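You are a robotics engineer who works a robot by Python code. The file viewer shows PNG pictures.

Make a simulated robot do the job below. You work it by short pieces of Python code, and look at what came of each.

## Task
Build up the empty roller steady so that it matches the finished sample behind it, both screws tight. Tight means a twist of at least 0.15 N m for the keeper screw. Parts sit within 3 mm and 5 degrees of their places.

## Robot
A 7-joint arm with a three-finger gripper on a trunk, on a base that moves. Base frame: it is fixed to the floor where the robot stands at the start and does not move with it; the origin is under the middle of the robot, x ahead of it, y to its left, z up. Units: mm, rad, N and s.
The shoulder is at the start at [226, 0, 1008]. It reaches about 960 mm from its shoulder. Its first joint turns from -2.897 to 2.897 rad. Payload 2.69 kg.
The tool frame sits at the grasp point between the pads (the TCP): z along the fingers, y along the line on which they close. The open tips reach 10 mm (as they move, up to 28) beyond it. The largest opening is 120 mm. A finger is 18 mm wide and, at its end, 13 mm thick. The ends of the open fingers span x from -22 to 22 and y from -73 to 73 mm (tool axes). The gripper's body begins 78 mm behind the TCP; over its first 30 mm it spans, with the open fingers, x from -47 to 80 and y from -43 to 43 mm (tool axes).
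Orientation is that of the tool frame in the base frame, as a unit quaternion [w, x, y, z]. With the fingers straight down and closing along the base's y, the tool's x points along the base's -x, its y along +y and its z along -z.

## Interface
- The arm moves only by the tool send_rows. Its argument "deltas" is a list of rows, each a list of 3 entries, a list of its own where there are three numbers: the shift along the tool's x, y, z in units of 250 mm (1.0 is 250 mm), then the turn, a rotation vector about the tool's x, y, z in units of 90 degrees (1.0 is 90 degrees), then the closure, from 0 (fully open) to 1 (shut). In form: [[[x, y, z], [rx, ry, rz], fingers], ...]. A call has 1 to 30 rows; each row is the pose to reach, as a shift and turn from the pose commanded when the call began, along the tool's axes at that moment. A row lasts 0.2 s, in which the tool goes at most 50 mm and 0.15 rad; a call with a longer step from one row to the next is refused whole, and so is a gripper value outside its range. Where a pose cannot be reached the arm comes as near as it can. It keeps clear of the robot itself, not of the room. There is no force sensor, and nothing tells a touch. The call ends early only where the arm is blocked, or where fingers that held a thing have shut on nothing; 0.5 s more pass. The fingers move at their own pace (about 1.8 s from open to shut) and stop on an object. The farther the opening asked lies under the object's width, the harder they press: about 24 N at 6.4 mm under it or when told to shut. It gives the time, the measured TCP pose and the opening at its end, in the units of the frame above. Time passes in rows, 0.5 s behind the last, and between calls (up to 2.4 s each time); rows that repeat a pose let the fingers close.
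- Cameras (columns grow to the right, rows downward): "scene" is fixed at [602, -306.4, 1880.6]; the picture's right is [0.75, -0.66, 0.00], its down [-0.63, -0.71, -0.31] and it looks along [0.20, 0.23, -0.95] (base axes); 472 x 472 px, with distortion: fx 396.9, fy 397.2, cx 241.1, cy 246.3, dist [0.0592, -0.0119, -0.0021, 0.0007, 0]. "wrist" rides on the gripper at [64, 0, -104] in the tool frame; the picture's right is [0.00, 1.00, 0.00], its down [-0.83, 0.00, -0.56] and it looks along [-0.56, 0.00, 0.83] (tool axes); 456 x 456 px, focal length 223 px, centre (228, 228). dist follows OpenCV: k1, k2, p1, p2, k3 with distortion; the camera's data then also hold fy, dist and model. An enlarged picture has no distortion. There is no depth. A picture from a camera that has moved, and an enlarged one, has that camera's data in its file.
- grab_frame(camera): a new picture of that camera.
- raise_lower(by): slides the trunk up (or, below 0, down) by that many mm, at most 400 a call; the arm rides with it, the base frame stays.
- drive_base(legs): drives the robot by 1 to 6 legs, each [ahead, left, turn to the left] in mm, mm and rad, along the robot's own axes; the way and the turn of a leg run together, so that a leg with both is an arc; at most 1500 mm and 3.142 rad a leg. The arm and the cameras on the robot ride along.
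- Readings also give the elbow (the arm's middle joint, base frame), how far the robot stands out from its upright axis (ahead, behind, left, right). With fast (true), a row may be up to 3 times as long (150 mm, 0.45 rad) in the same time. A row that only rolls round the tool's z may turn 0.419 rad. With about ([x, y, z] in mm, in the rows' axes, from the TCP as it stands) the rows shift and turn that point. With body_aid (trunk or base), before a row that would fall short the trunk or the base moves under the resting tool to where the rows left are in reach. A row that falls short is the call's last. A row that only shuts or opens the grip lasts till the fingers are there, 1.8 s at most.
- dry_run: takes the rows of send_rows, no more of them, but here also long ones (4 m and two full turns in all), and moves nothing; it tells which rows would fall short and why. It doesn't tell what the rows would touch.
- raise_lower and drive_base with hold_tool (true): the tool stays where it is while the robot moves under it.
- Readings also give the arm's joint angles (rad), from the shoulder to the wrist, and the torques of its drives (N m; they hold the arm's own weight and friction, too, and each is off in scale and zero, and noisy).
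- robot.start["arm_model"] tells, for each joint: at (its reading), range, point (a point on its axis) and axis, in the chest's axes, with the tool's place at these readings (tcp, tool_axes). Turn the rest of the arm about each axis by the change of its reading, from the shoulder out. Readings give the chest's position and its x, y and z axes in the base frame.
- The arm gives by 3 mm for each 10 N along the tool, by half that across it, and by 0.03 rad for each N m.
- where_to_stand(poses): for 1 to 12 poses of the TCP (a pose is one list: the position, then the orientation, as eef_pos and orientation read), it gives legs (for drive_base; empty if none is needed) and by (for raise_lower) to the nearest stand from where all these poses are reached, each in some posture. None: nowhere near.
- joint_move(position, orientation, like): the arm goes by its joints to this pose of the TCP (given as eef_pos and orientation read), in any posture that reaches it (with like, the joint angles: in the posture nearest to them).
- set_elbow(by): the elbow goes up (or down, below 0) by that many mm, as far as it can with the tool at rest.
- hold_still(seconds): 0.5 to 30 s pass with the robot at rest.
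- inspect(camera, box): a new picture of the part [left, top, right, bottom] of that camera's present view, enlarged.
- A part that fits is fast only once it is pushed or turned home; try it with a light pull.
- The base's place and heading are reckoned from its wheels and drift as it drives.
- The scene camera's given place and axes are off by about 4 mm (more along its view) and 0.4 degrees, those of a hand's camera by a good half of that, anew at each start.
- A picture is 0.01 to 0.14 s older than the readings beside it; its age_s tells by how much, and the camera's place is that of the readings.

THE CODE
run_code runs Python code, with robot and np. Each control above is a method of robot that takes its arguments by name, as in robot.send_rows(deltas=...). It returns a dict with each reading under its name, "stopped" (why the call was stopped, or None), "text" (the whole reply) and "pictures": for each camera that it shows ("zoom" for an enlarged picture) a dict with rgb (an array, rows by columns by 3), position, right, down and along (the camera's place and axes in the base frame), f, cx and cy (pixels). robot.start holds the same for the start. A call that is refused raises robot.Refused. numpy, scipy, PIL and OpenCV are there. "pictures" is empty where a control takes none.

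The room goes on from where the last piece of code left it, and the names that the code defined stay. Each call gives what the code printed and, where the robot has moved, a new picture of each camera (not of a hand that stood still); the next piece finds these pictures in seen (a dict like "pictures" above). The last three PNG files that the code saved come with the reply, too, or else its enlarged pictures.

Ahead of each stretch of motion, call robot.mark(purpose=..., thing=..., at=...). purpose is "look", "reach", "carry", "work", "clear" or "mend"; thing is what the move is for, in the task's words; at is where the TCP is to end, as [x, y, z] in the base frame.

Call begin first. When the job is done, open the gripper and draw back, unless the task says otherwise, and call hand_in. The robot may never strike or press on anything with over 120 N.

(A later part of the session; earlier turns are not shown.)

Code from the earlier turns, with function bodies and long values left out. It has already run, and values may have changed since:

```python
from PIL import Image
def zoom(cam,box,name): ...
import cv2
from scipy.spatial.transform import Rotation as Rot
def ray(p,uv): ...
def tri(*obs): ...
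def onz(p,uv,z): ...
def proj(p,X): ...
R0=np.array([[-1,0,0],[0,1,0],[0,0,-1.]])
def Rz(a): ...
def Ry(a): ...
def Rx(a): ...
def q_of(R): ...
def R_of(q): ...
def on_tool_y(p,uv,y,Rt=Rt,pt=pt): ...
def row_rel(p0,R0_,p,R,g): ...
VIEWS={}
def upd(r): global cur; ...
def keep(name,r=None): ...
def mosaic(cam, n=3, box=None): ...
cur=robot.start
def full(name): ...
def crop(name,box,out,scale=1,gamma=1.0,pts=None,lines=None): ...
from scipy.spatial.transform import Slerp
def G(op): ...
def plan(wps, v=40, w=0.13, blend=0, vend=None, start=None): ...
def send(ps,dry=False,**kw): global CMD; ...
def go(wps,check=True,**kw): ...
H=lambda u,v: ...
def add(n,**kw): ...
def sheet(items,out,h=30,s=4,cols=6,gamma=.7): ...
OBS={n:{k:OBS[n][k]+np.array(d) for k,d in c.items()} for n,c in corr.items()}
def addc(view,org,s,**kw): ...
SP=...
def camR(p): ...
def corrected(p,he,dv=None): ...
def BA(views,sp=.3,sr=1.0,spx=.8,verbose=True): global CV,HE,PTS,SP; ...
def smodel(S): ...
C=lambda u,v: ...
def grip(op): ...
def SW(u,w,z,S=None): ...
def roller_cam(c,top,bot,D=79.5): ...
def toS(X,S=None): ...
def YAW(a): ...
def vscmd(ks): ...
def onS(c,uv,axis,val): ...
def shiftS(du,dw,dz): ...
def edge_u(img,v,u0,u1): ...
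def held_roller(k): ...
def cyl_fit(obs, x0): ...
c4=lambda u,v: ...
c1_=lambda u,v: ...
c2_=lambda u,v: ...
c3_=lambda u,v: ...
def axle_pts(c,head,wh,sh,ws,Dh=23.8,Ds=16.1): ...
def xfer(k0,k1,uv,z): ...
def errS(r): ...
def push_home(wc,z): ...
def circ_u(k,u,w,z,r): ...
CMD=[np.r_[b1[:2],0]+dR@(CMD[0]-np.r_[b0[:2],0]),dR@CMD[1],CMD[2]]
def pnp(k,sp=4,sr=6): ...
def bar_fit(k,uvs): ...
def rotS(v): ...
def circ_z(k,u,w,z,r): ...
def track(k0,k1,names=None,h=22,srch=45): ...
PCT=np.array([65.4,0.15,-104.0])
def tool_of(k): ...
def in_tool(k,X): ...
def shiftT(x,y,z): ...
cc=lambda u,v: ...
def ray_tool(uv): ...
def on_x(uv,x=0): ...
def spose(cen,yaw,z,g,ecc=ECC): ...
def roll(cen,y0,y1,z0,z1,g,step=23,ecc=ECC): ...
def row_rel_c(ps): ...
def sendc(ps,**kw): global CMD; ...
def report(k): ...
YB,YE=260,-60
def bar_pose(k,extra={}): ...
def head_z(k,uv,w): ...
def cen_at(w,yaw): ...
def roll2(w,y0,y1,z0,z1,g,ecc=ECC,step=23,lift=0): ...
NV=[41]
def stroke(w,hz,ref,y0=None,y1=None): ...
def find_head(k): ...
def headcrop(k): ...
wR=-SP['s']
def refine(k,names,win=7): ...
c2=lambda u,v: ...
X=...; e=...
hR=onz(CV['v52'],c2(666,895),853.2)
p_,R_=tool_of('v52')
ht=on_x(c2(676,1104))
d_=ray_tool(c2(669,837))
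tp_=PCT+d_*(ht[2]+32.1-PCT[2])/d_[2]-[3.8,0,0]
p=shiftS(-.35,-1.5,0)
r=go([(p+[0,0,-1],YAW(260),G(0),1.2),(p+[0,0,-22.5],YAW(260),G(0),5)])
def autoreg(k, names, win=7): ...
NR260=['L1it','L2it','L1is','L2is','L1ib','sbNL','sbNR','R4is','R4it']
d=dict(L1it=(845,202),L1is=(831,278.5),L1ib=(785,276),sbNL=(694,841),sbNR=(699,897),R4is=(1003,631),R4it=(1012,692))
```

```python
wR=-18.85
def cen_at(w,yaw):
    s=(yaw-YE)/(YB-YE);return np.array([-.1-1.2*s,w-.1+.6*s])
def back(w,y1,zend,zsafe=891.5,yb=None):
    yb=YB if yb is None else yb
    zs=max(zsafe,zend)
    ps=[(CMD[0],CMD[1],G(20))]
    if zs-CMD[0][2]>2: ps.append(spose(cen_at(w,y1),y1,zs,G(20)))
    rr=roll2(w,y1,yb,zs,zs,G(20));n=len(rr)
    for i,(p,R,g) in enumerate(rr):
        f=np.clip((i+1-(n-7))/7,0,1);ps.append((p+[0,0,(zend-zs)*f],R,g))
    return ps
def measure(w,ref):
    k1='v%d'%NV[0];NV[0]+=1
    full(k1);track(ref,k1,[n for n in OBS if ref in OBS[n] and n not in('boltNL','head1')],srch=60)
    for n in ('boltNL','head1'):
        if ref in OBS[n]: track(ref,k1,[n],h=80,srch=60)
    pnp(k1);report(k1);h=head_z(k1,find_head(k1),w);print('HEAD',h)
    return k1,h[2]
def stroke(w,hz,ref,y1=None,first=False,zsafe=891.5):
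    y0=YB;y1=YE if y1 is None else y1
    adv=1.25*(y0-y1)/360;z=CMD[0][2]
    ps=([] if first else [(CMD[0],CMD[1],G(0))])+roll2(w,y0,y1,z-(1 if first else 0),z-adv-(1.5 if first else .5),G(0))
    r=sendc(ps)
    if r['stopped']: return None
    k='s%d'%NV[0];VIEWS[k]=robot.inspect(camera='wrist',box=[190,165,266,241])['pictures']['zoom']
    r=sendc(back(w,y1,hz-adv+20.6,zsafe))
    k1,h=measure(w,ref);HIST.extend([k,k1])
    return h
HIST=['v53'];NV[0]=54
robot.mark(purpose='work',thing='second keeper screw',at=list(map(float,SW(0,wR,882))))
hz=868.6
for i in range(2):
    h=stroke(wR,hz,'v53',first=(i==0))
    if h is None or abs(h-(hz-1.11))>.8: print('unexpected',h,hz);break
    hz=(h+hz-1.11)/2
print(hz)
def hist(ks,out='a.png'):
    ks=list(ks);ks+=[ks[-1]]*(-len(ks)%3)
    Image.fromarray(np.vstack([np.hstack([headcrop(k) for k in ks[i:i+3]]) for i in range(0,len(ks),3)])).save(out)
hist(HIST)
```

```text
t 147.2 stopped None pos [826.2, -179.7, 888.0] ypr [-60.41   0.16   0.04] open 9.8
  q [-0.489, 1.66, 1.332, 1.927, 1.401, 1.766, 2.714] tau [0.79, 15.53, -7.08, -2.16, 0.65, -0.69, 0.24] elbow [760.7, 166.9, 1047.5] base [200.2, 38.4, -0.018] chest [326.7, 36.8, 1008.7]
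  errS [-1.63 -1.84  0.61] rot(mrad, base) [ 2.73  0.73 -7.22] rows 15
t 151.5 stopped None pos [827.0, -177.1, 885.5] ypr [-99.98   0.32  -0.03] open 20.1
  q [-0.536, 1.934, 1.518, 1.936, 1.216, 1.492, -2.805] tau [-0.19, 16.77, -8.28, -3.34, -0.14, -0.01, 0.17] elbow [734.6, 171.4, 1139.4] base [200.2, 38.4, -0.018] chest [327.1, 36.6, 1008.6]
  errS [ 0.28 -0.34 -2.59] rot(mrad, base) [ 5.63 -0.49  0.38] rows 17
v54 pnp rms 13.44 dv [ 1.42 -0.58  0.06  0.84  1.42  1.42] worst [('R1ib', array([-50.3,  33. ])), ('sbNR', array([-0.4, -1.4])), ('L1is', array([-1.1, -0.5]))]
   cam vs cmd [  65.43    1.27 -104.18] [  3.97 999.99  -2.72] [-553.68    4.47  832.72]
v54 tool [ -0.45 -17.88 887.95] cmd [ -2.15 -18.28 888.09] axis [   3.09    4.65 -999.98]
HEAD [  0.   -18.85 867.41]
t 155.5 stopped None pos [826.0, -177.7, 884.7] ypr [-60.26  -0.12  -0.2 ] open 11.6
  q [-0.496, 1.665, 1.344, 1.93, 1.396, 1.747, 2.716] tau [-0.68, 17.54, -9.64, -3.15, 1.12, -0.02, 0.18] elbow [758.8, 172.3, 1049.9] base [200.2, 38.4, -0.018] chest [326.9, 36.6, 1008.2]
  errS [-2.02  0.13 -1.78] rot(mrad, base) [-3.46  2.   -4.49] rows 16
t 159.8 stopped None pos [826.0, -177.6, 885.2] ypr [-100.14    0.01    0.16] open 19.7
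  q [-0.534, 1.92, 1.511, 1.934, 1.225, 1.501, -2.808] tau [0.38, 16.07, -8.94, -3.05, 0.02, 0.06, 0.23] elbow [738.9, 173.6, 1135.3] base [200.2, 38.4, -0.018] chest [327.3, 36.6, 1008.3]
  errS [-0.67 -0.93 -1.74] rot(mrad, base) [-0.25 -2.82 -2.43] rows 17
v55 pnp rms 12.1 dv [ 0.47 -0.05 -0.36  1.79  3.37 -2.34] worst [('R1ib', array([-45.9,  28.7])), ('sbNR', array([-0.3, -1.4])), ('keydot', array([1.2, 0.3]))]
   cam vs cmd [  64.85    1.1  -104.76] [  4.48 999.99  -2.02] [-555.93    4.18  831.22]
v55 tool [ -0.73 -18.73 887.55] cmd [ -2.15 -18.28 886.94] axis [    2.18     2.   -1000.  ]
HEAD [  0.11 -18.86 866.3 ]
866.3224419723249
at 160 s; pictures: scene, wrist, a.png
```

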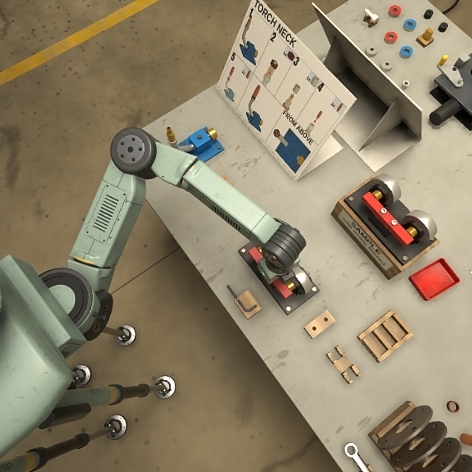

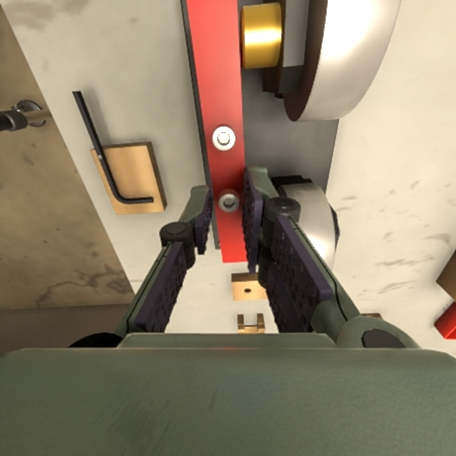

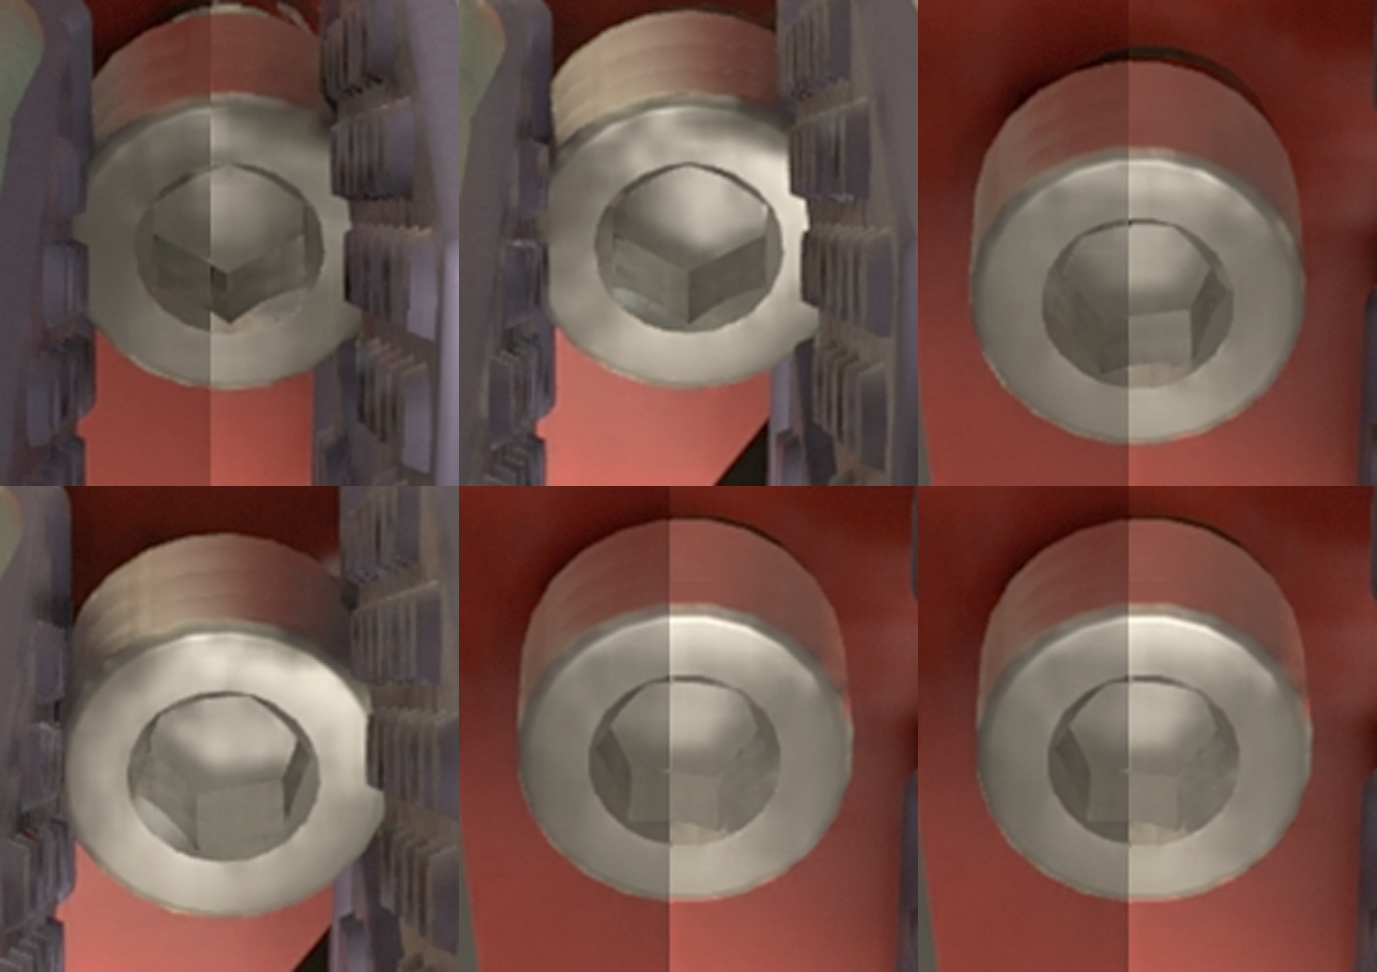

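```python
OBS['R1ib'].pop('v53')
for i in range(4):
    h=stroke(wR,hz+(.3 if hz<864.5 else 0),'v53')
    if h is None or abs(h-(hz-1.11))>.8: print('unexpected',h,hz);break
    hz=(h+hz-1.11)/2
print(hz);hist(HIST[-9:])
```

```text
t 163.9 stopped None pos [827.1, -177.6, 885.0] ypr [-60.51  -0.04   0.16] open 10.8
  q [-0.494, 1.667, 1.346, 1.934, 1.401, 1.745, 2.716] tau [-0.06, 16.71, -8.84, -2.15, 0.85, -0.65, 0.21] elbow [763.7, 168.6, 1050.6] base [200.2, 38.4, -0.018] chest [326.9, 36.8, 1008.3]
  errS [-0.93  0.33 -0.33] rot(mrad, base) [ 0.73 -2.73 -8.95] rows 16
t 167.9 stopped None pos [826.9, -177.5, 884.6] ypr [-99.98   0.09   0.07] open 19.7
  q [-0.532, 1.927, 1.518, 1.934, 1.222, 1.496, -2.808] tau [-0.28, 16.6, -8.61, -2.84, -0.16, -0.12, 0.18] elbow [734.9, 172.3, 1138.6] base [200.2, 38.4, -0.018] chest [327.1, 36.6, 1008.3]
  errS [ 0.21 -0.75 -1.21] rot(mrad, base) [ 1.29 -1.53  0.38] rows 17
v56 pnp rms 0.7 dv [ 0.47  0.95 -0.65  3.14  0.43  4.1 ] worst [('sbNR', array([-0.7, -1.2])), ('R4is', array([-0.1,  1.3])), ('L1ib', array([-1.2,  0.3]))]
   cam vs cmd [  64.62    1.33 -105.79] [  2.13 999.99  -2.69] [-553.82    3.41  832.63]
v56 tool [ -0.58 -18.7  887.29] cmd [ -2.15 -18.28 885.81] axis [   3.05    4.49 -999.99]
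HEAD [  0.08 -18.86 865.17]
t 172.0 stopped None pos [827.0, -179.0, 884.9] ypr [-60.41  -0.02  -0.26] open 9.5
  q [-0.496, 1.665, 1.347, 1.932, 1.398, 1.744, 2.719] tau [-1.52, 17.46, -9.46, -3.16, 1.32, -0.12, 0.21] elbow [761.5, 170.8, 1049.8] base [200.2, 38.4, -0.018] chest [326.9, 36.6, 1008.8]
  errS [-0.9  -1.07  0.7 ] rot(mrad, base) [-2.46  3.73 -7.22] rows 16
t 176.1 stopped None pos [828.2, -177.4, 883.8] ypr [-99.82   0.18   0.15] open 20.1
  q [-0.536, 1.925, 1.518, 1.936, 1.225, 1.494, -2.81] tau [-0.14, 16.37, -8.89, -2.77, -0.05, -0.16, 0.22] elbow [736.2, 172.7, 1133.4] base [200.2, 38.4, -0.018] chest [327.2, 36.6, 1008.1]
  errS [ 1.5  -0.53 -0.88] rot(mrad, base) [ 2.57 -3.06  3.2 ] rows 17
lost sbNR 0.829929
v57 pnp rms 0.72 dv [1.33 0.45 0.31 2.87 1.2  1.24] worst [('L1is', array([-1.7, -0.5])), ('head1', array([1.2, 0.3])), ('L1ib', array([-1. , -0.3]))]
   cam vs cmd [  65.37    1.32 -105.14] [  6.21 999.97  -3.68] [-553.9     6.5   832.56]
v57 tool [ -0.16 -17.99 885.53] cmd [ -2.15 -18.28 884.68] axis [   4.01    4.3  -999.98]
HEAD [ -0.05 -18.85 864.03]
t 180.3 stopped None pos [826.4, -177.8, 882.6] ypr [-60.67   0.04  -0.16] open 11.5
  q [-0.497, 1.665, 1.353, 1.934, 1.401, 1.74, 2.721] tau [-1.22, 17.61, -9.64, -2.58, 1.23, -0.16, 0.25] elbow [759.6, 169.1, 1052.9] base [200.2, 38.4, -0.018] chest [326.9, 36.6, 1008.8]
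  errS [-1.61  0.07 -0.47] rot(mrad, base) [ -0.73   2.73 -11.69] rows 16
t 184.3 stopped None pos [827.0, -177.6, 882.4] ypr [-99.82   0.25   0.06] open 19.6
  q [-0.534, 1.93, 1.527, 1.936, 1.222, 1.487, -2.808] tau [0.52, 16.46, -8.69, -3.15, -0.15, -0.11, 0.21] elbow [737.9, 169.3, 1136.4] base [200.2, 38.4, -0.018] chest [327.2, 36.6, 1008.3]
  errS [ 0.32 -0.84 -1.45] rot(mrad, base) [ 4.1  -1.78  3.2 ] rows 17
v58 pnp rms 0.91 dv [ 1.4   0.59  1.7   1.35 -8.98 12.61] worst [('L1is', array([-2.6, -0.4])), ('L1it', array([ 1.2, -0.6])), ('sbNR', array([-0.8, -1. ]))]
   cam vs cmd [  65.21    2.6  -105.1 ] [ -9.28 999.96  -1.28] [-553.14   -4.07  833.08]
v58 tool [ -0.15 -18.06 884.59] cmd [ -2.15 -18.28 883.85] axis [   1.77    5.38 -999.98]
HEAD [ -0.03 -18.85 863.19]
t 188.5 stopped None pos [826.4, -178.5, 883.0] ypr [-60.     0.04  -0.16] open 10.3
  q [-0.496, 1.669, 1.353, 1.932, 1.396, 1.738, 2.714] tau [-0.46, 15.89, -7.06, -2.62, 1.09, -0.26, 0.34] elbow [760.7, 175.3, 1053.1] base [200.3, 38.4, -0.018] chest [326.1, 36.7, 1010.0]
  errS [-1.54 -0.63  0.76] rot(mrad, base) [-0.73  2.73 -0.03] rows 16
t 192.5 stopped None pos [827.4, -177.5, 881.2] ypr [-100.07    0.01    0.16] open 20.1
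  q [-0.536, 1.948, 1.539, 1.937, 1.21, 1.468, -2.8] tau [-0.81, 16.25, -7.93, -3.07, 0.04, 0.23, 0.2] elbow [731.8, 171.6, 1143.1] base [200.2, 38.4, -0.018] chest [326.8, 37.8, 1008.9]
  errS [ 0.71 -0.7  -1.66] rot(mrad, base) [-0.25 -2.82 -1.15] rows 17
v59 pnp rms 0.65 dv [ 0.99  0.18 -0.37  2.35 -4.63  8.03] worst [('L1is', array([-1.2, -0.6])), ('head1', array([1. , 0.6])), ('L1ib', array([-1. , -0.1]))]
   cam vs cmd [  65.18    2.24 -105.38] [ -5.02 999.98  -2.35] [-553.19   -0.82  833.06]
v59 tool [ -0.12 -18.09 883.88] cmd [ -2.15 -18.28 882.86] axis [   2.81    5.26 -999.98]
HEAD [ -0.1  -18.84 862.33]
862.1417117148576
at 192 s; pictures: scene, wrist, a.png
```

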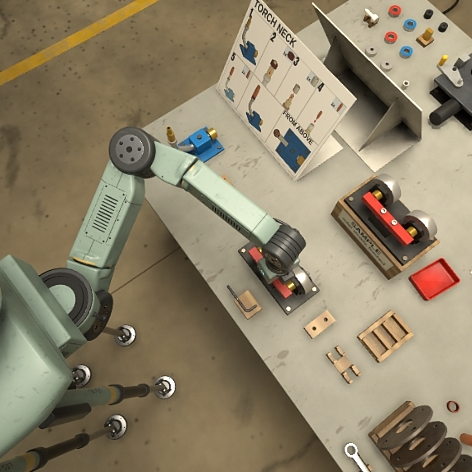

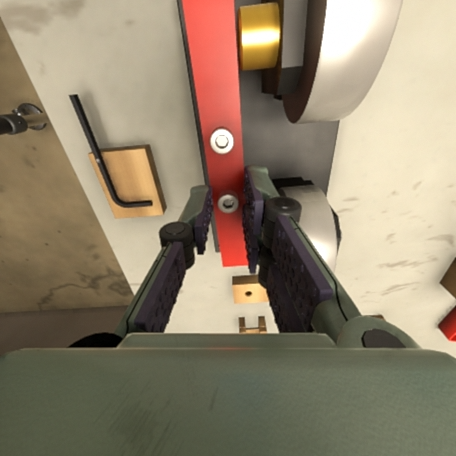

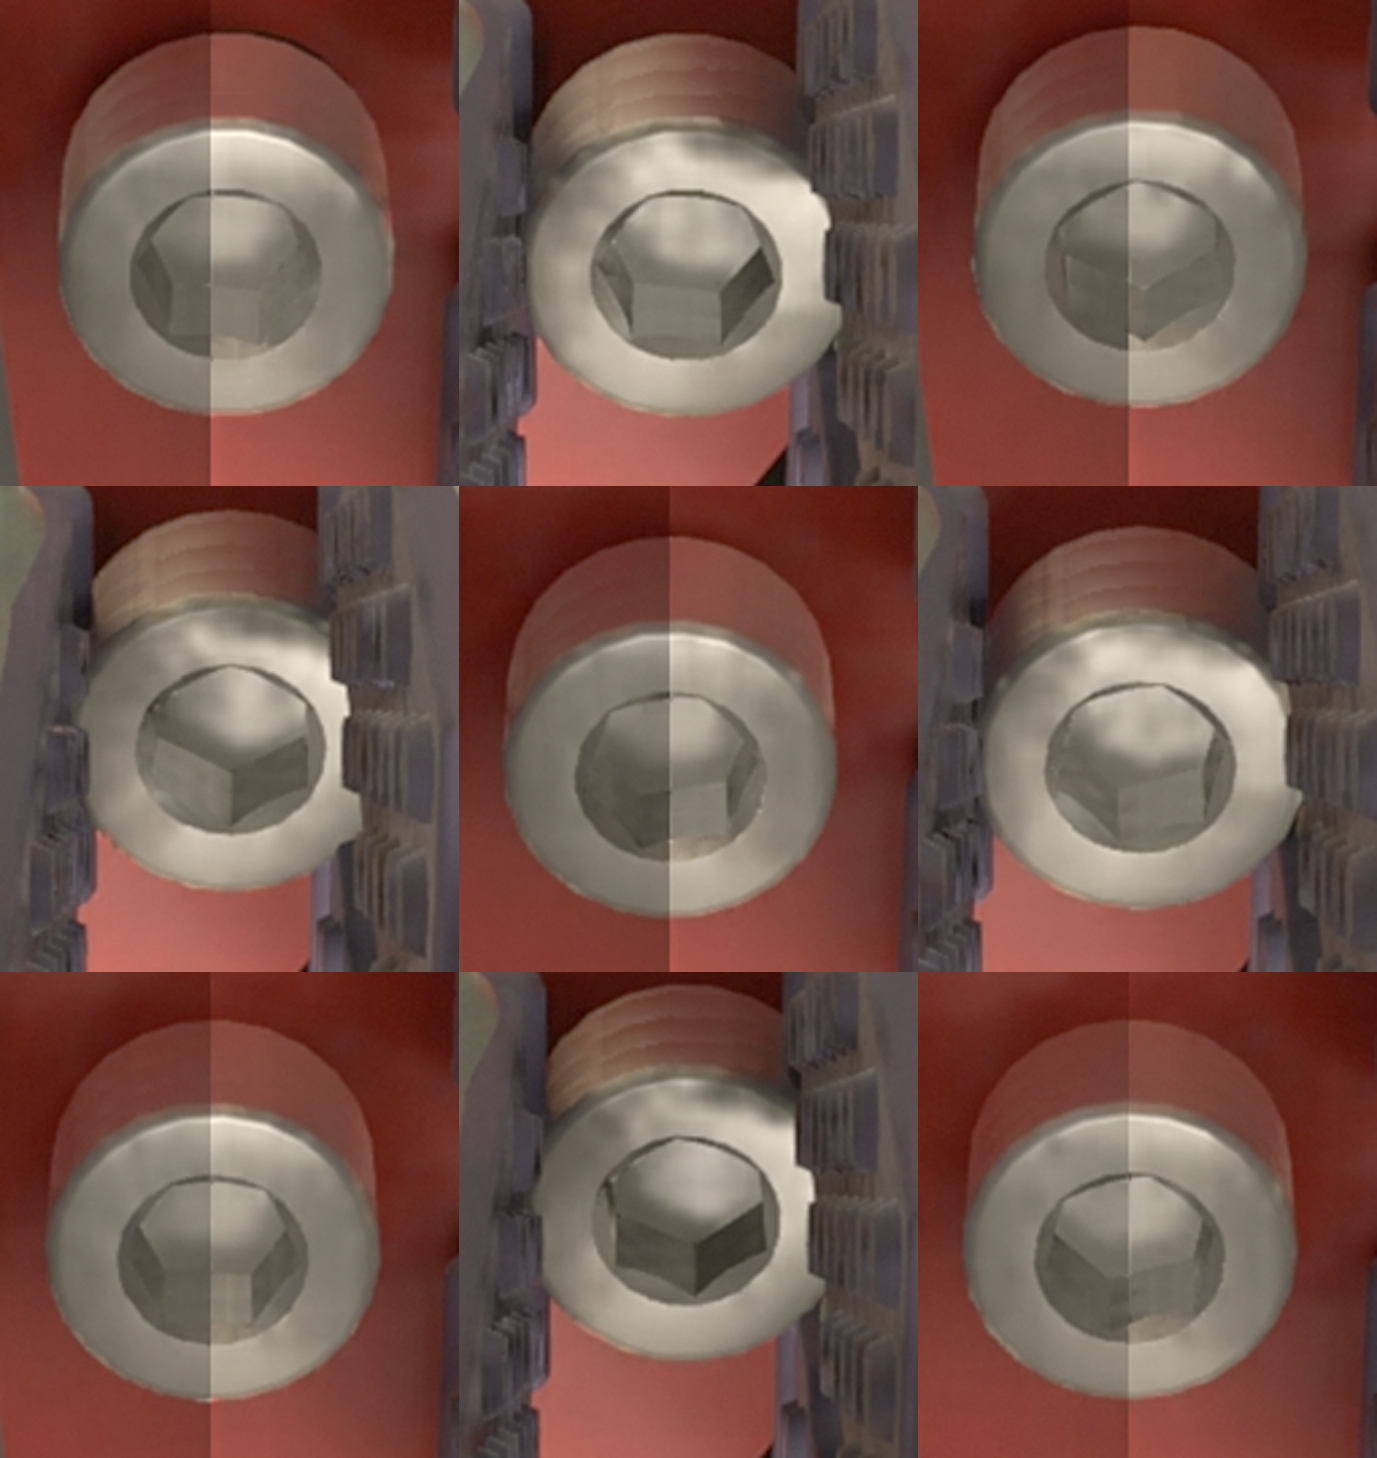

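```python
crop('v22',[1350,420,2450,980],'a.png',scale=1.25,gamma=.6)
crop('v30',[1780,480,2440,1400],'b.png',scale=1.4,gamma=.6)
def rect(k,u0,w0,z,half,ppm):
    # top view, u up, w to the left
    g=(np.arange(int(2*half*ppm))+.5)/ppm-half
    W,U=np.meshgrid(w0-g,u0-g);P=np.stack([U,W,np.full_like(U,z)],-1)@Rz(SP['yaw']).T+[SP['x0'],SP['y0'],0]
    uv=proj(CV[k],P).astype(np.float32)-.5
    return cv2.remap(VIEWS[k]['rgb'],uv[...,0],uv[...,1],cv2.INTER_CUBIC)
def stretch(t):
    t=t.astype(float);g=t.mean(2);lo,hi=np.percentile(g,1),np.percentile(g,99);return (255*np.clip((t-lo)/(hi-lo),0,1)).astype(np.uint8)
Image.fromarray(np.hstack([stretch(rect('v59',0,18.8,861.7,5,60)),stretch(rect('v59',0,-18.85,861.9,5,60))])).save('c.png')
```

```text
at 192 s; pictures: a.png, b.png, c.png
```

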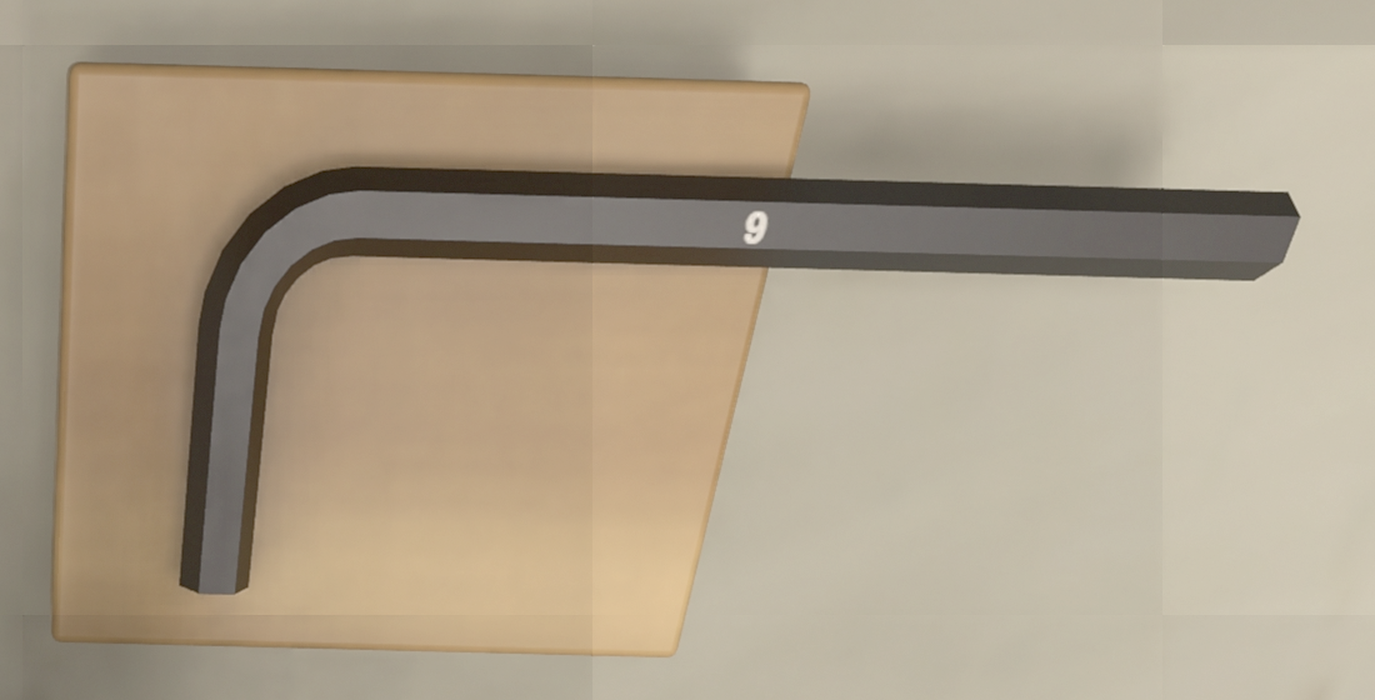

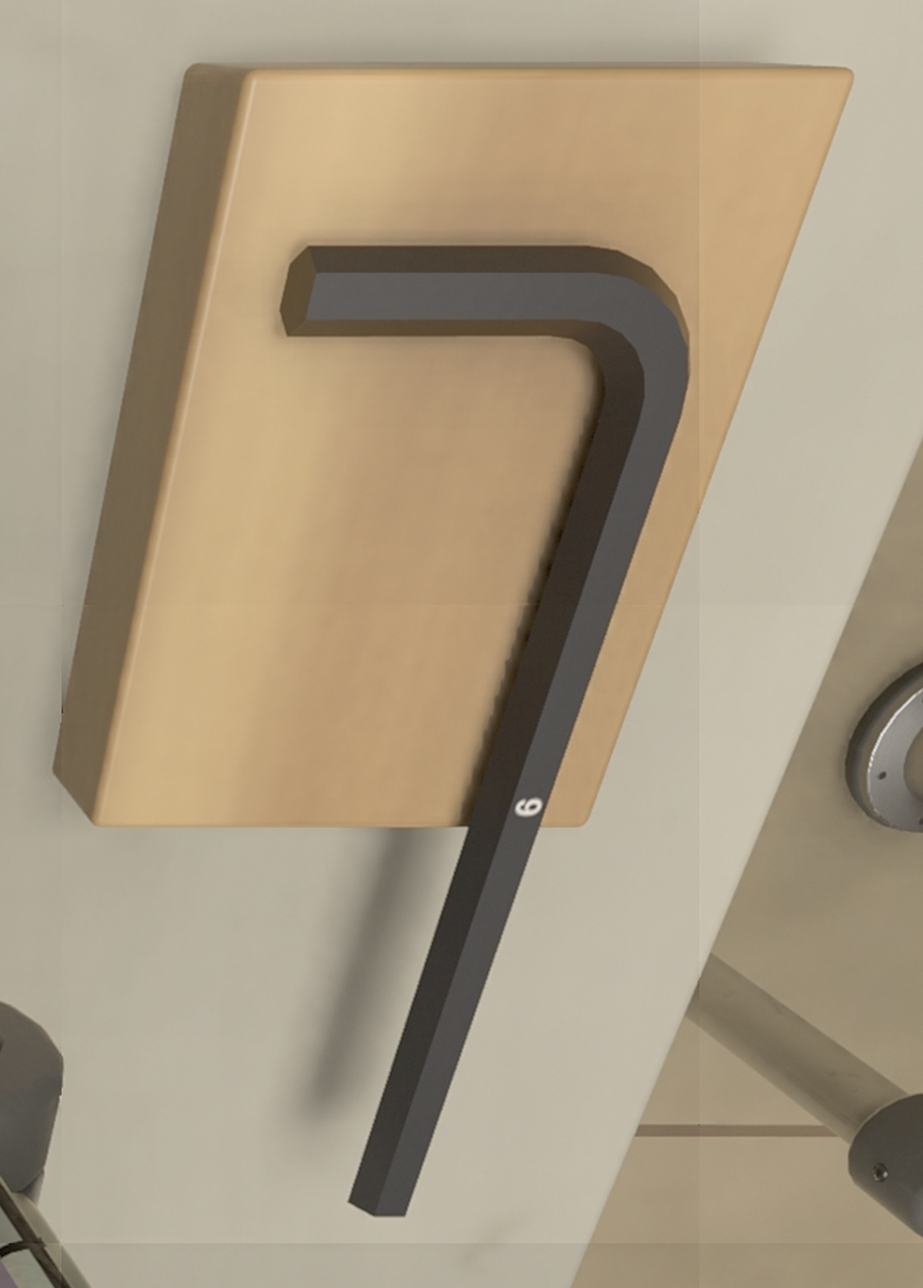

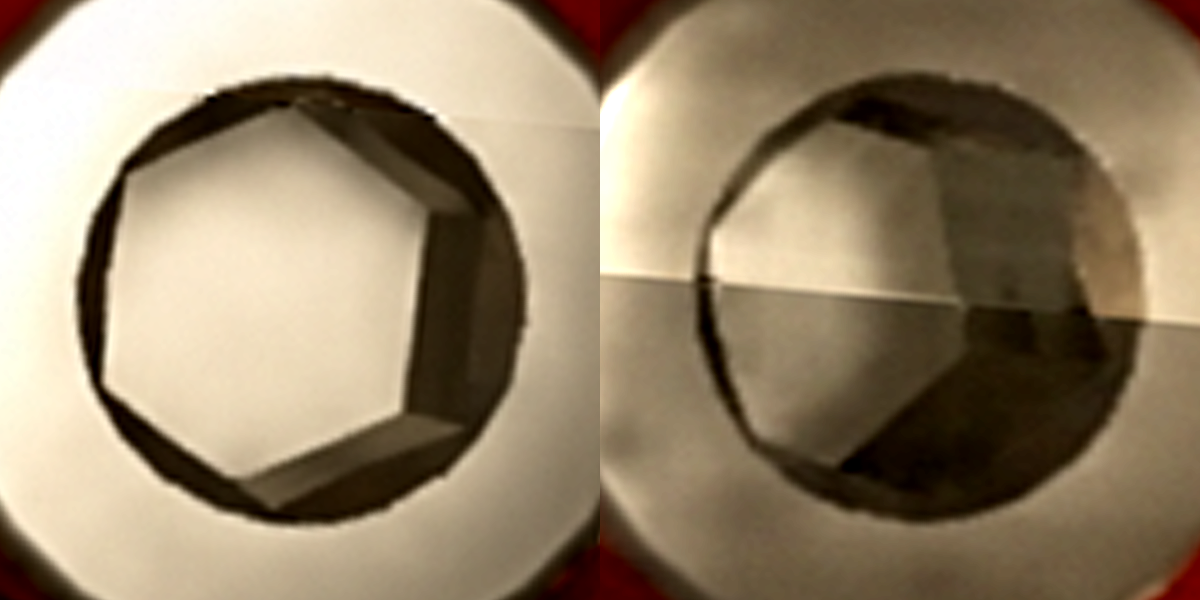

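```python
ca=lambda u,v:(1350+u/1.25,420+v/1.25);cb=lambda u,v:(1780+u/1.4,480+v/1.4)
for n,a,b in [('keyEndN',(1300,216),(405,1216)),('keyEndF',(1283,263),(375,1216)),('keyTipR',(198,593),(316,273)),('keyTipL',(235,594),(306,320)),('kdot',(756,228),(528,807)),('kbNL',(809,88),(585,826)),('kbNR',(72,66),(852,70)),('kbFL2',(675,654),(97,825)),('kbFR2',(55,638),(250,72))]:
    X,e=tri((CV['v22'],ca(*a)),(CV['v30'],cb(*b)));PTS[n]=X;print(n,toS(X),e)
print('table',onS(CV['v30'],cb(53,772),0,toS(PTS['kbFL2'])[0]+.3))
AM=robot.start['arm_model']
def fk(q):
    T=np.eye(4);ax=[];pt_=[]
    for i in range(7):
        a=np.array(AM['axis'][i]);p=np.array(AM['point'][i]);ax.append(T[:3,:3]@a);pt_.append(T[:3,:3]@p+T[:3,3])
        R=Rot.from_rotvec(a/np.linalg.norm(a)*(q[i]-AM['at'][i])).as_matrix();M=np.eye(4);M[:3,:3]=R;M[:3,3]=p-R@p;T=T@M
    return T[:3,:3]@np.array(AM['tcp'])+T[:3,3],T[:3,:3]@np.array(AM['tool_axes']).T,np.array(ax),np.array(pt_)
def jac(q,at=None):
    p,R,ax,pp=fk(q);p=p if at is None else p+R@np.array(at,float)
    return np.vstack([np.cross(ax,p-pp).T,ax.T])
def follow(q,poses,chest,Rch):
    q=np.array(q,float);out=[]
    for P,Rr,g in poses:
        P=Rch.T@(P-chest);Rr=Rch.T@Rr
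        for it in range(20):
            p,R,_,_=fk(q);e=np.r_[(P-p)/300,Rot.from_matrix(Rr@R.T).as_rotvec()];J=jac(q);J[:3]/=300
            q+=J.T@np.linalg.solve(J@J.T+1e-4*np.eye(6),e)
        out.append(q.copy())
    return np.array(out)
RS=Rz(SP['yaw'])
RPICK=RS@Ry(-30)@Rz(90)@R0
def RUSE(phi): return RS@Rz(phi-90)@Ry(90)@Ry(-30)@Rz(90)@R0
print(RS.T@RPICK,RS.T@RUSE(270))
KG=np.array([73.5,-26,36.5])
Rch=np.array(cur['chest axes']);Rch=Rz(np.degrees(cur['robot x, y, heading'][2]))
for dx,dy in ((-200,0),(-220,-60),(-180,-100)):
    d=np.array([dx,dy,0.]);ch=np.array(cur['chest position'])+d
    st0=[CMD[0]+d,CMD[1],0]
    pk=SW(-106.7,28,800)-21.5*RPICK[:,2]
    u=lambda w,phi,h=0:(SW(0,w,857+h)-RUSE(phi)@KG,RUSE(phi),0)
    seq=[(st0[0]+[0,0,60],YAW(170),0),(st0[0]+[0,0,70],YAW(85),0),(pk,RPICK,0),(pk+[0,0,130],RPICK,0),u(18.8,233,30),u(18.8,233),u(18.8,200),u(-18.85,251),u(-18.85,220)]
    q=cur['joint angles'];s=st0;print(dx,dy)
    for wp in seq:
        Q=follow(q,plan([wp],start=s),ch,Rch);q=Q[-1];s=wp;print('  ',q,'elbow',ch+Rch@fk(q)[3][3])
```

```text
keyEndN [-108.72   47.51  802.12] [0.12, 0.12]
keyEndF [-105.15   47.27  802.58] [0.16, 0.16]
keyTipR [-74.48 -45.7  802.18] [0.01, 0.01]
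keyTipL [-74.51 -42.13 802.32] [0.04, 0.04]
kdot [-106.74    0.33  802.53] [0.09, 0.09]
kbNL [-116.98    4.65  796.05] [0.0, 0.0]
kbNR [-117.1   -59.65  795.36] [0.04, 0.04]
kbFL2 [-68.02   4.6  796.23] [0.09, 0.09]
kbFR2 [-67.95 -59.54 795.74] [0.1, 0.1]
table [-67.72   4.41 781.08]
[[-0.   -0.87  0.5 ]
 [-1.    0.    0.  ]
 [-0.   -0.5  -0.87]] [[ 0.    0.5   0.87]
 [ 1.   -0.   -0.  ]
 [ 0.    0.87 -0.5 ]]
-200 0
   [-0.51  1.84  1.32  1.87  1.24  1.73 -1.26] elbow [ 546.89  169.67 1111.48]
   [-0.46  1.71  1.2   1.86  1.32  1.88  0.18] elbow [ 561.41  158.96 1070.28]
   [-0.73  1.54  1.52  2.17  2.08  1.52  0.21] elbow [ 522.69  243.9  1000.08]
   [-0.7   1.7   1.25  2.08  1.81  1.65  0.29] elbow [ 523.95  234.18 1066.12]
   [-0.7   0.97  1.06  2.16  2.31  1.3  -1.93] elbow [485.03 205.53 820.69]
   [-0.73  0.91  1.12  2.17  2.35  1.26 -1.9 ] elbow [469.09 204.42 799.65]
   [-0.83  0.98  1.04  1.89  1.57  1.26 -1.09] elbow [460.12 240.03 822.39]
   [-0.48  1.01  1.18  2.12  2.75  1.46 -2.36] elbow [519.61 146.82 827.71]
   [-0.77  1.    1.17  2.09  2.08  1.12 -1.71] elbow [476.44 224.67 827.43]
-220 -60
   [-0.51  1.84  1.32  1.87  1.24  1.73 -1.26] elbow [ 526.89  109.67 1111.48]
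   [-0.46  1.71  1.2   1.86  1.32  1.88  0.18] elbow [ 541.41   98.96 1070.28]
   [-0.88  1.49  1.49  2.16  2.08  1.49  0.38] elbow [467.32 225.71 983.83]
   [-0.84  1.66  1.22  2.08  1.81  1.62  0.44] elbow [ 474.58  215.4  1051.73]
   [-0.83  0.98  1.05  2.12  2.17  1.25 -1.79] elbow [441.41 178.69 822.55]
   [-0.86  0.91  1.1   2.12  2.21  1.22 -1.76] elbow [426.42 175.36 801.83]
   [-0.9   1.    1.01  1.79  1.46  1.32 -0.95] elbow [428.79 198.44 829.76]
   [-0.64  1.    1.18  2.13  2.66  1.38 -2.26] elbow [477.03 130.67 824.77]
   [-0.89  1.02  1.16  2.05  1.93  1.09 -1.55] elbow [433.45 195.54 832.03]
-180 -100
   [-0.51  1.84  1.32  1.87  1.24  1.73 -1.26] elbow [ 566.89   69.67 1111.48]
   [-0.46  1.71  1.2   1.86  1.32  1.88  0.18] elbow [ 581.41   58.96 1070.28]
   [-1.04  1.46  1.48  2.31  2.07  1.51  0.4 ] elbow [464.07 222.97 972.92]
   [-0.99  1.63  1.17  2.22  1.76  1.64  0.45] elbow [ 476.83  213.17 1042.28]
   [-1.    0.95  1.08  2.25  2.09  1.27 -1.78] elbow [441.77 170.55 814.41]
   [-1.04  0.89  1.15  2.26  2.14  1.24 -1.73] elbow [425.02 164.61 792.5 ]
   [-1.06  0.97  1.04  1.91  1.4   1.35 -0.95] elbow [428.7  185.86 820.92]
   [-0.8   0.97  1.23  2.29  2.61  1.41 -2.26] elbow [485.01 127.28 815.2 ]
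   [-1.06  1.    1.2   2.18  1.86  1.11 -1.53] elbow [430.83 187.13 824.73]
at 192 s; pictures: none, as the robot has not moved
```

```python
KEYP=SW(-106.9,28.5,799.3)
pk=KEYP-21.5*RPICK[:,2]
robot.mark(purpose='reach',thing='hex key',at=list(map(float,pk)))
p0=CMD[0].copy()
ps=[(p0+[0,0,8],YAW(260),G(20)),(p0+[0,0,24],YAW(255),G(20)),(p0+[0,0,42],YAW(247),G(18)),(p0+[0,0,52],YAW(239),G(16))]
ps+=[(p0+[0,0,52],YAW(y),G(16)) for y in (219,196,173,150,135)]
r=sendc(ps)
ch0=np.array(cur['chest position']);b0=np.array(cur['robot x, y, heading'])
r=upd(robot.drive_base(legs=[[-200,-40,0]]))
ch1=np.array(cur['chest position']);b1=np.array(cur['robot x, y, heading'])
dR=Rz(np.degrees(b1[2]-b0[2]))
CMD=[np.r_[ch1[:2],0]+dR@(CMD[0]-np.r_[ch0[:2],0]),dR@CMD[1],CMD[2]]
print(CMD[0],np.array(cur['eef_pos'])-CMD[0],1000*Rot.from_matrix(R_of(r['orientation'])@CMD[1].T).as_rotvec())
r=go([(pk-70*RPICK[:,2],Slerp([0,1],Rot.from_matrix([CMD[1],RPICK]))(.75).as_matrix(),G(16)),(pk-25*RPICK[:,2],RPICK,G(16),22)],blend=20,w=.145)
full('v60');crop('v60',[0,0,2736,2280],'b.png',scale=.5,gamma=.6);crop('v60',[600,100,1800,1400],'a.png',scale=1.05,gamma=.6)
```

```text
t 194.6 stopped None pos [826.7, -177.8, 934.4] ypr [134.72   0.23  -0.34] open 16.1
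  q [-0.504, 1.798, 1.309, 1.888, 1.278, 1.74, -0.661] tau [0.29, 17.02, -8.67, -2.21, -0.1, -0.07, 0.12] elbow [749.3, 171.1, 1100.0] base [200.3, 38.4, -0.018] chest [326.2, 36.8, 1009.0]
  errS [ 0.04 -1.06 -0.46] rot(mrad, base) [ 1.4  -7.07 -4.95] rows 9
t 196.5 stopped None pos [621.4, -211.6, 933.5] ypr [134.97   0.21  -0.09] open 16.1
  q [-0.504, 1.796, 1.311, 1.887, 1.274, 1.74, -0.665] tau [-0.01, 16.67, -8.71, -2.34, -0.08, -0.09, 0.13] elbow [542.7, 133.5, 1097.6] base [-2.9, 2.0, -0.014] chest [120.4, -1.0, 1007.9]
[ 621.81 -212.53  934.86] [-0.41  0.93 -1.36] [-1.52 -3.7  -4.49]
t 199.3 stopped None pos [703.2, -115.4, 838.4] ypr [ 84.63  -0.02 -30.12] open 16.1
  q [-0.852, 1.682, 1.527, 2.224, 1.967, 1.403, 0.227] tau [-0.1, 14.7, -8.85, -1.31, 0.69, -0.34, 0.21] elbow [486.2, 244.3, 1051.1] base [-5.0, 4.4, -0.014] chest [120.1, -1.1, 1007.8]
  err pos [-0.45  2.87 -1.17] rot(mrad, base) [ 0.11 -2.08 -0.67] rows 9
at 199 s; pictures: scene, wrist, b.png, a.png
```

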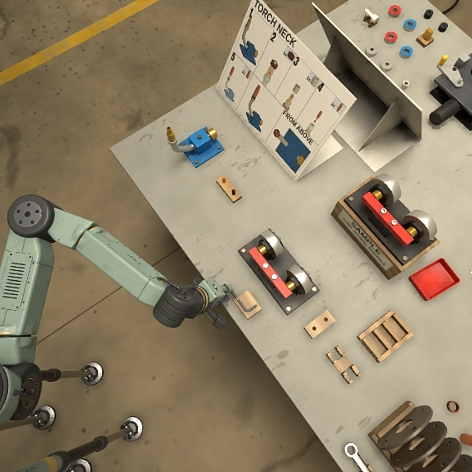

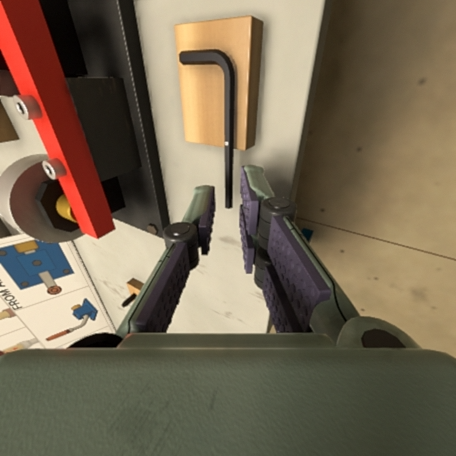

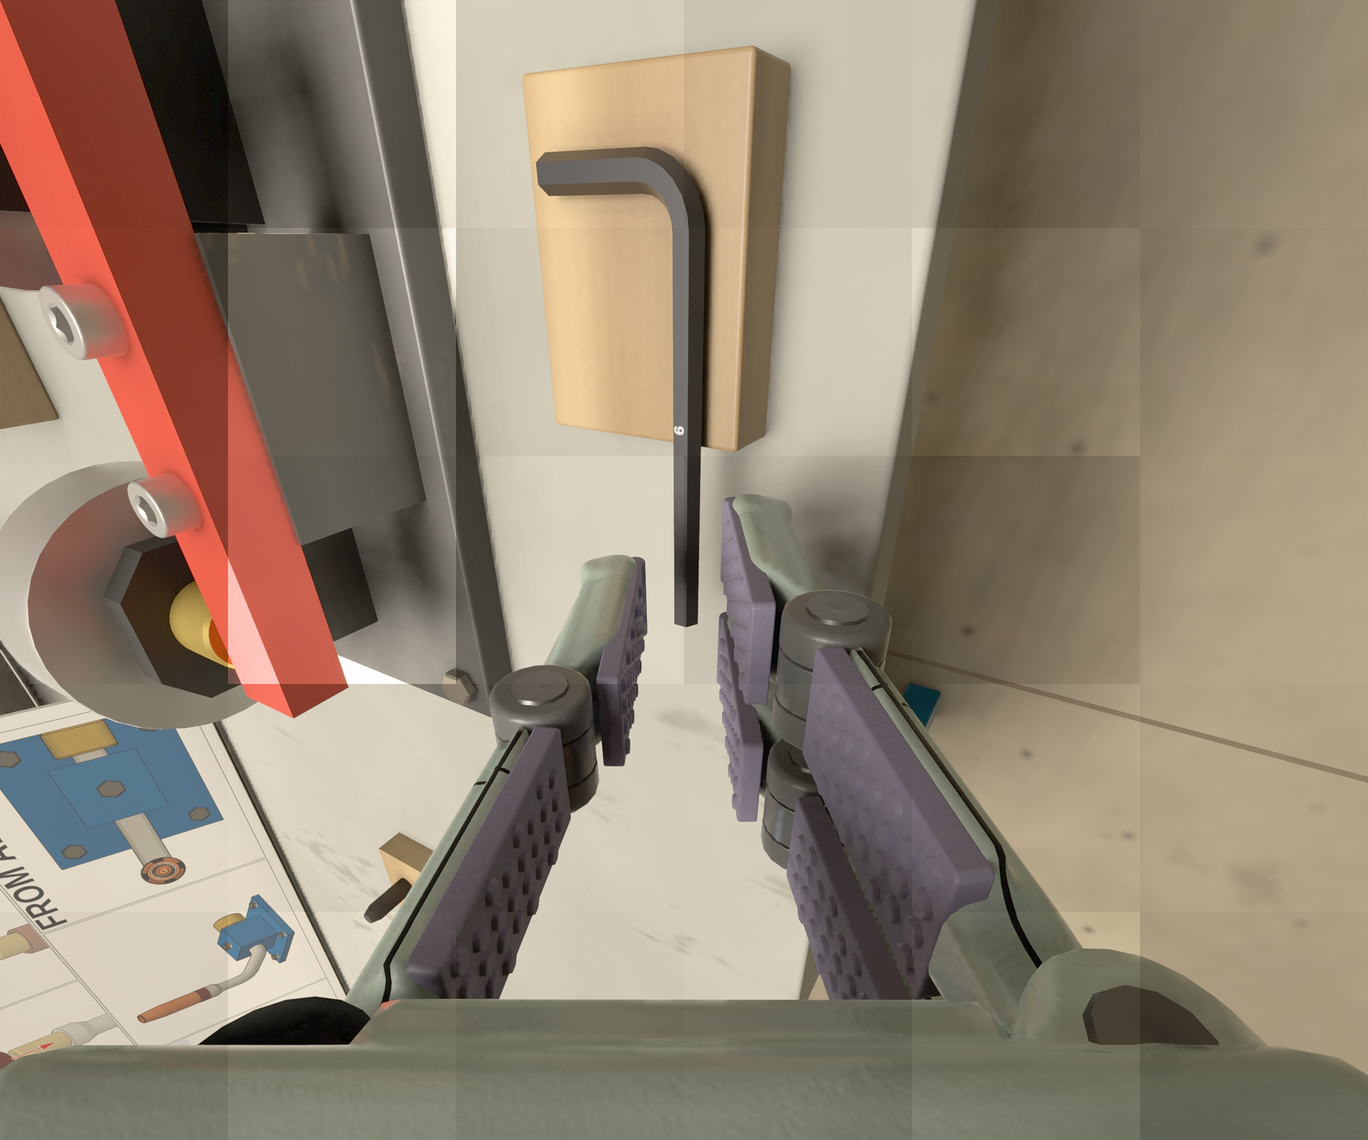

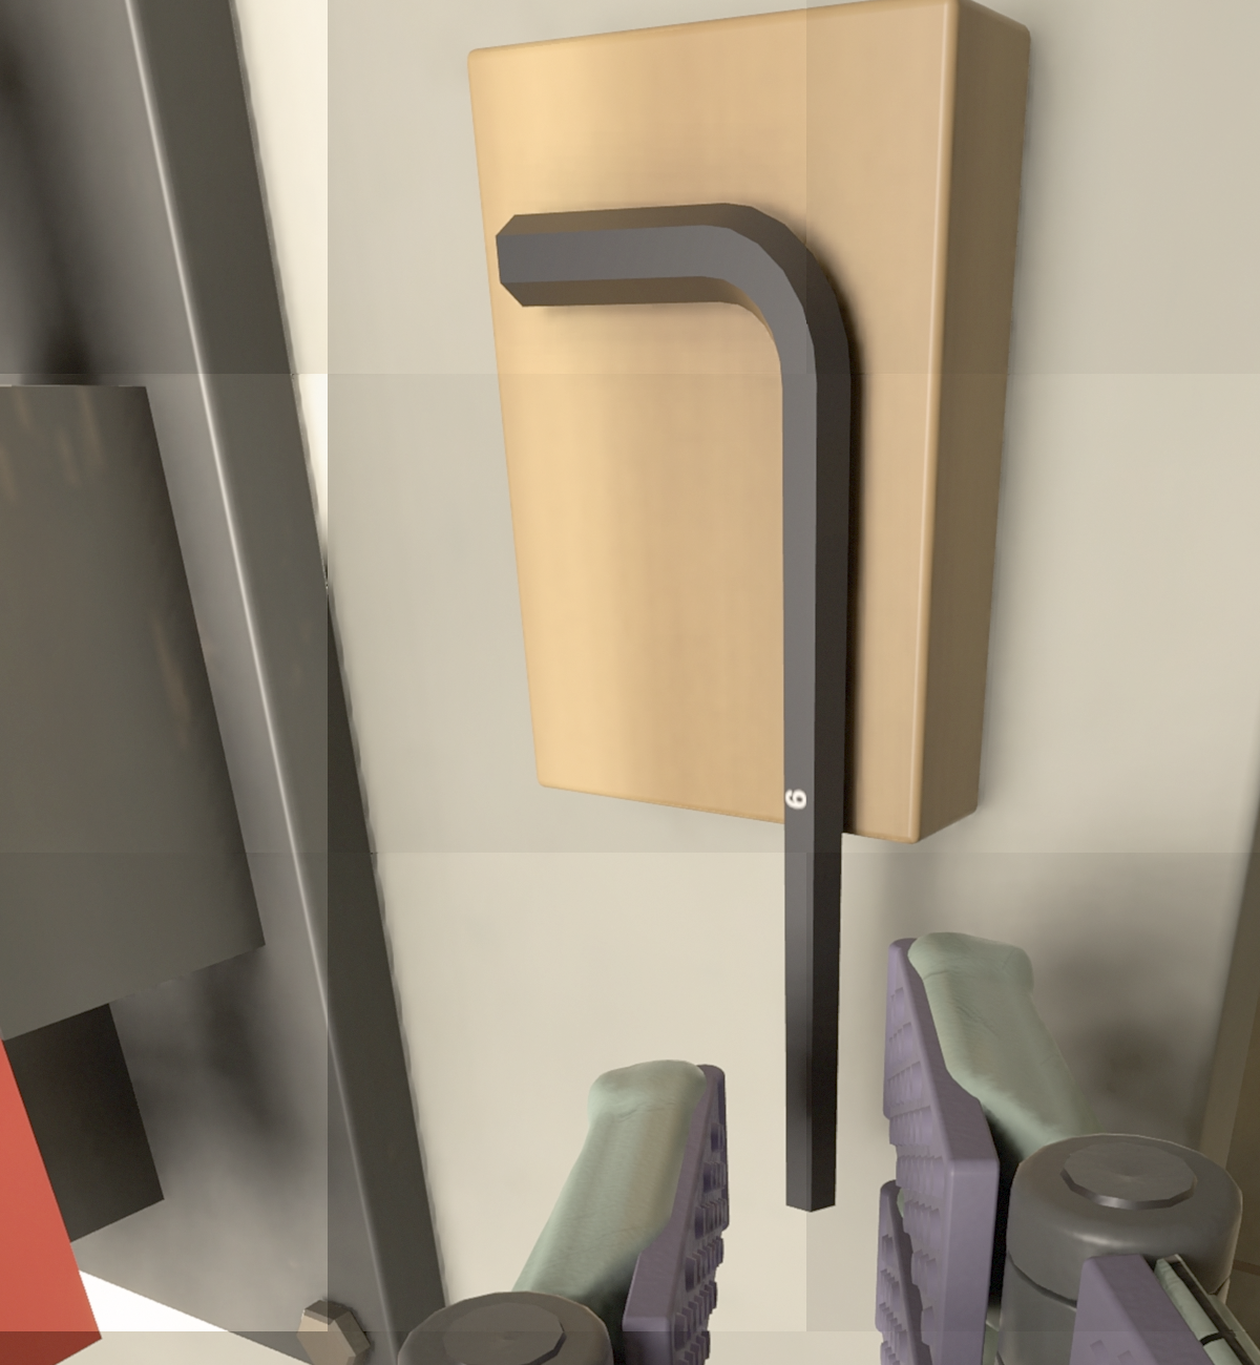

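```python
addc('v60',(600,100),1.05,keyTipR=(496,236),keyTipL=(500,282),kdot=(796,799),keyEndN=(811,1211),keyEndF=(786,1205),kbFR2=(470,53),kbFL2=(539,785),kbNL=(916,842),blkNLb=(266,944),blkNRb=(146,386),L1ob=(164,1199),L1ib=(108,1002),boltNL=(325,1336))
add('head1',v60=(145,511))
pnp('v60');report('v60')
print('key pt in tool',in_tool('v60',KEYP),'bend',in_tool('v60',SW(-106.9,-43.9,799.3)),'tip',in_tool('v60',SW(-74.5,-43.9,799.3)),'block edge',in_tool('v60',SW(-106.9,4.65,796)))
X,e=tri((CV['v60'],H(61,323)),(CV['v59'],find_head('v59')));print('head2',toS(X),e)
X,e=tri((CV['v60'],H(293,718)),(CV['v52'],OBS['barNL']['v52']));print('barNL',toS(X),e)
crop('v60',[0,500,500,1150],'a.png',scale=2,gamma=.7)
```

```text
v60 pnp rms 16.36 dv [ 0.63 -0.52  1.05 -2.11 -1.03 -0.19] worst [('L1ib', array([-23.7, -84. ])), ('boltNL', array([1.1, 9. ])), ('head1', array([ 7.8, -2.4]))]
   cam vs cmd [  62.97   -0.25 -103.68] [  2.83 999.99   3.91] [-559.41   -1.65  828.89]
v60 tool [-129.52   31.14  839.72] cmd [-130.15   28.5   839.57] axis [ 503.37    2.01 -864.07]
key pt in tool [ 2.73  0.81 46.31] bend [75.13  1.02 46.16] tip [ 75.25 -26.98  62.47] block edge [26.58  2.54 49.11]
head2 [ -0.07 -19.12 862.12] [0.16, 0.16]
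barNL [-11.31  79.19 854.55] [0.18, 0.18]
at 199 s; pictures: a.png
```

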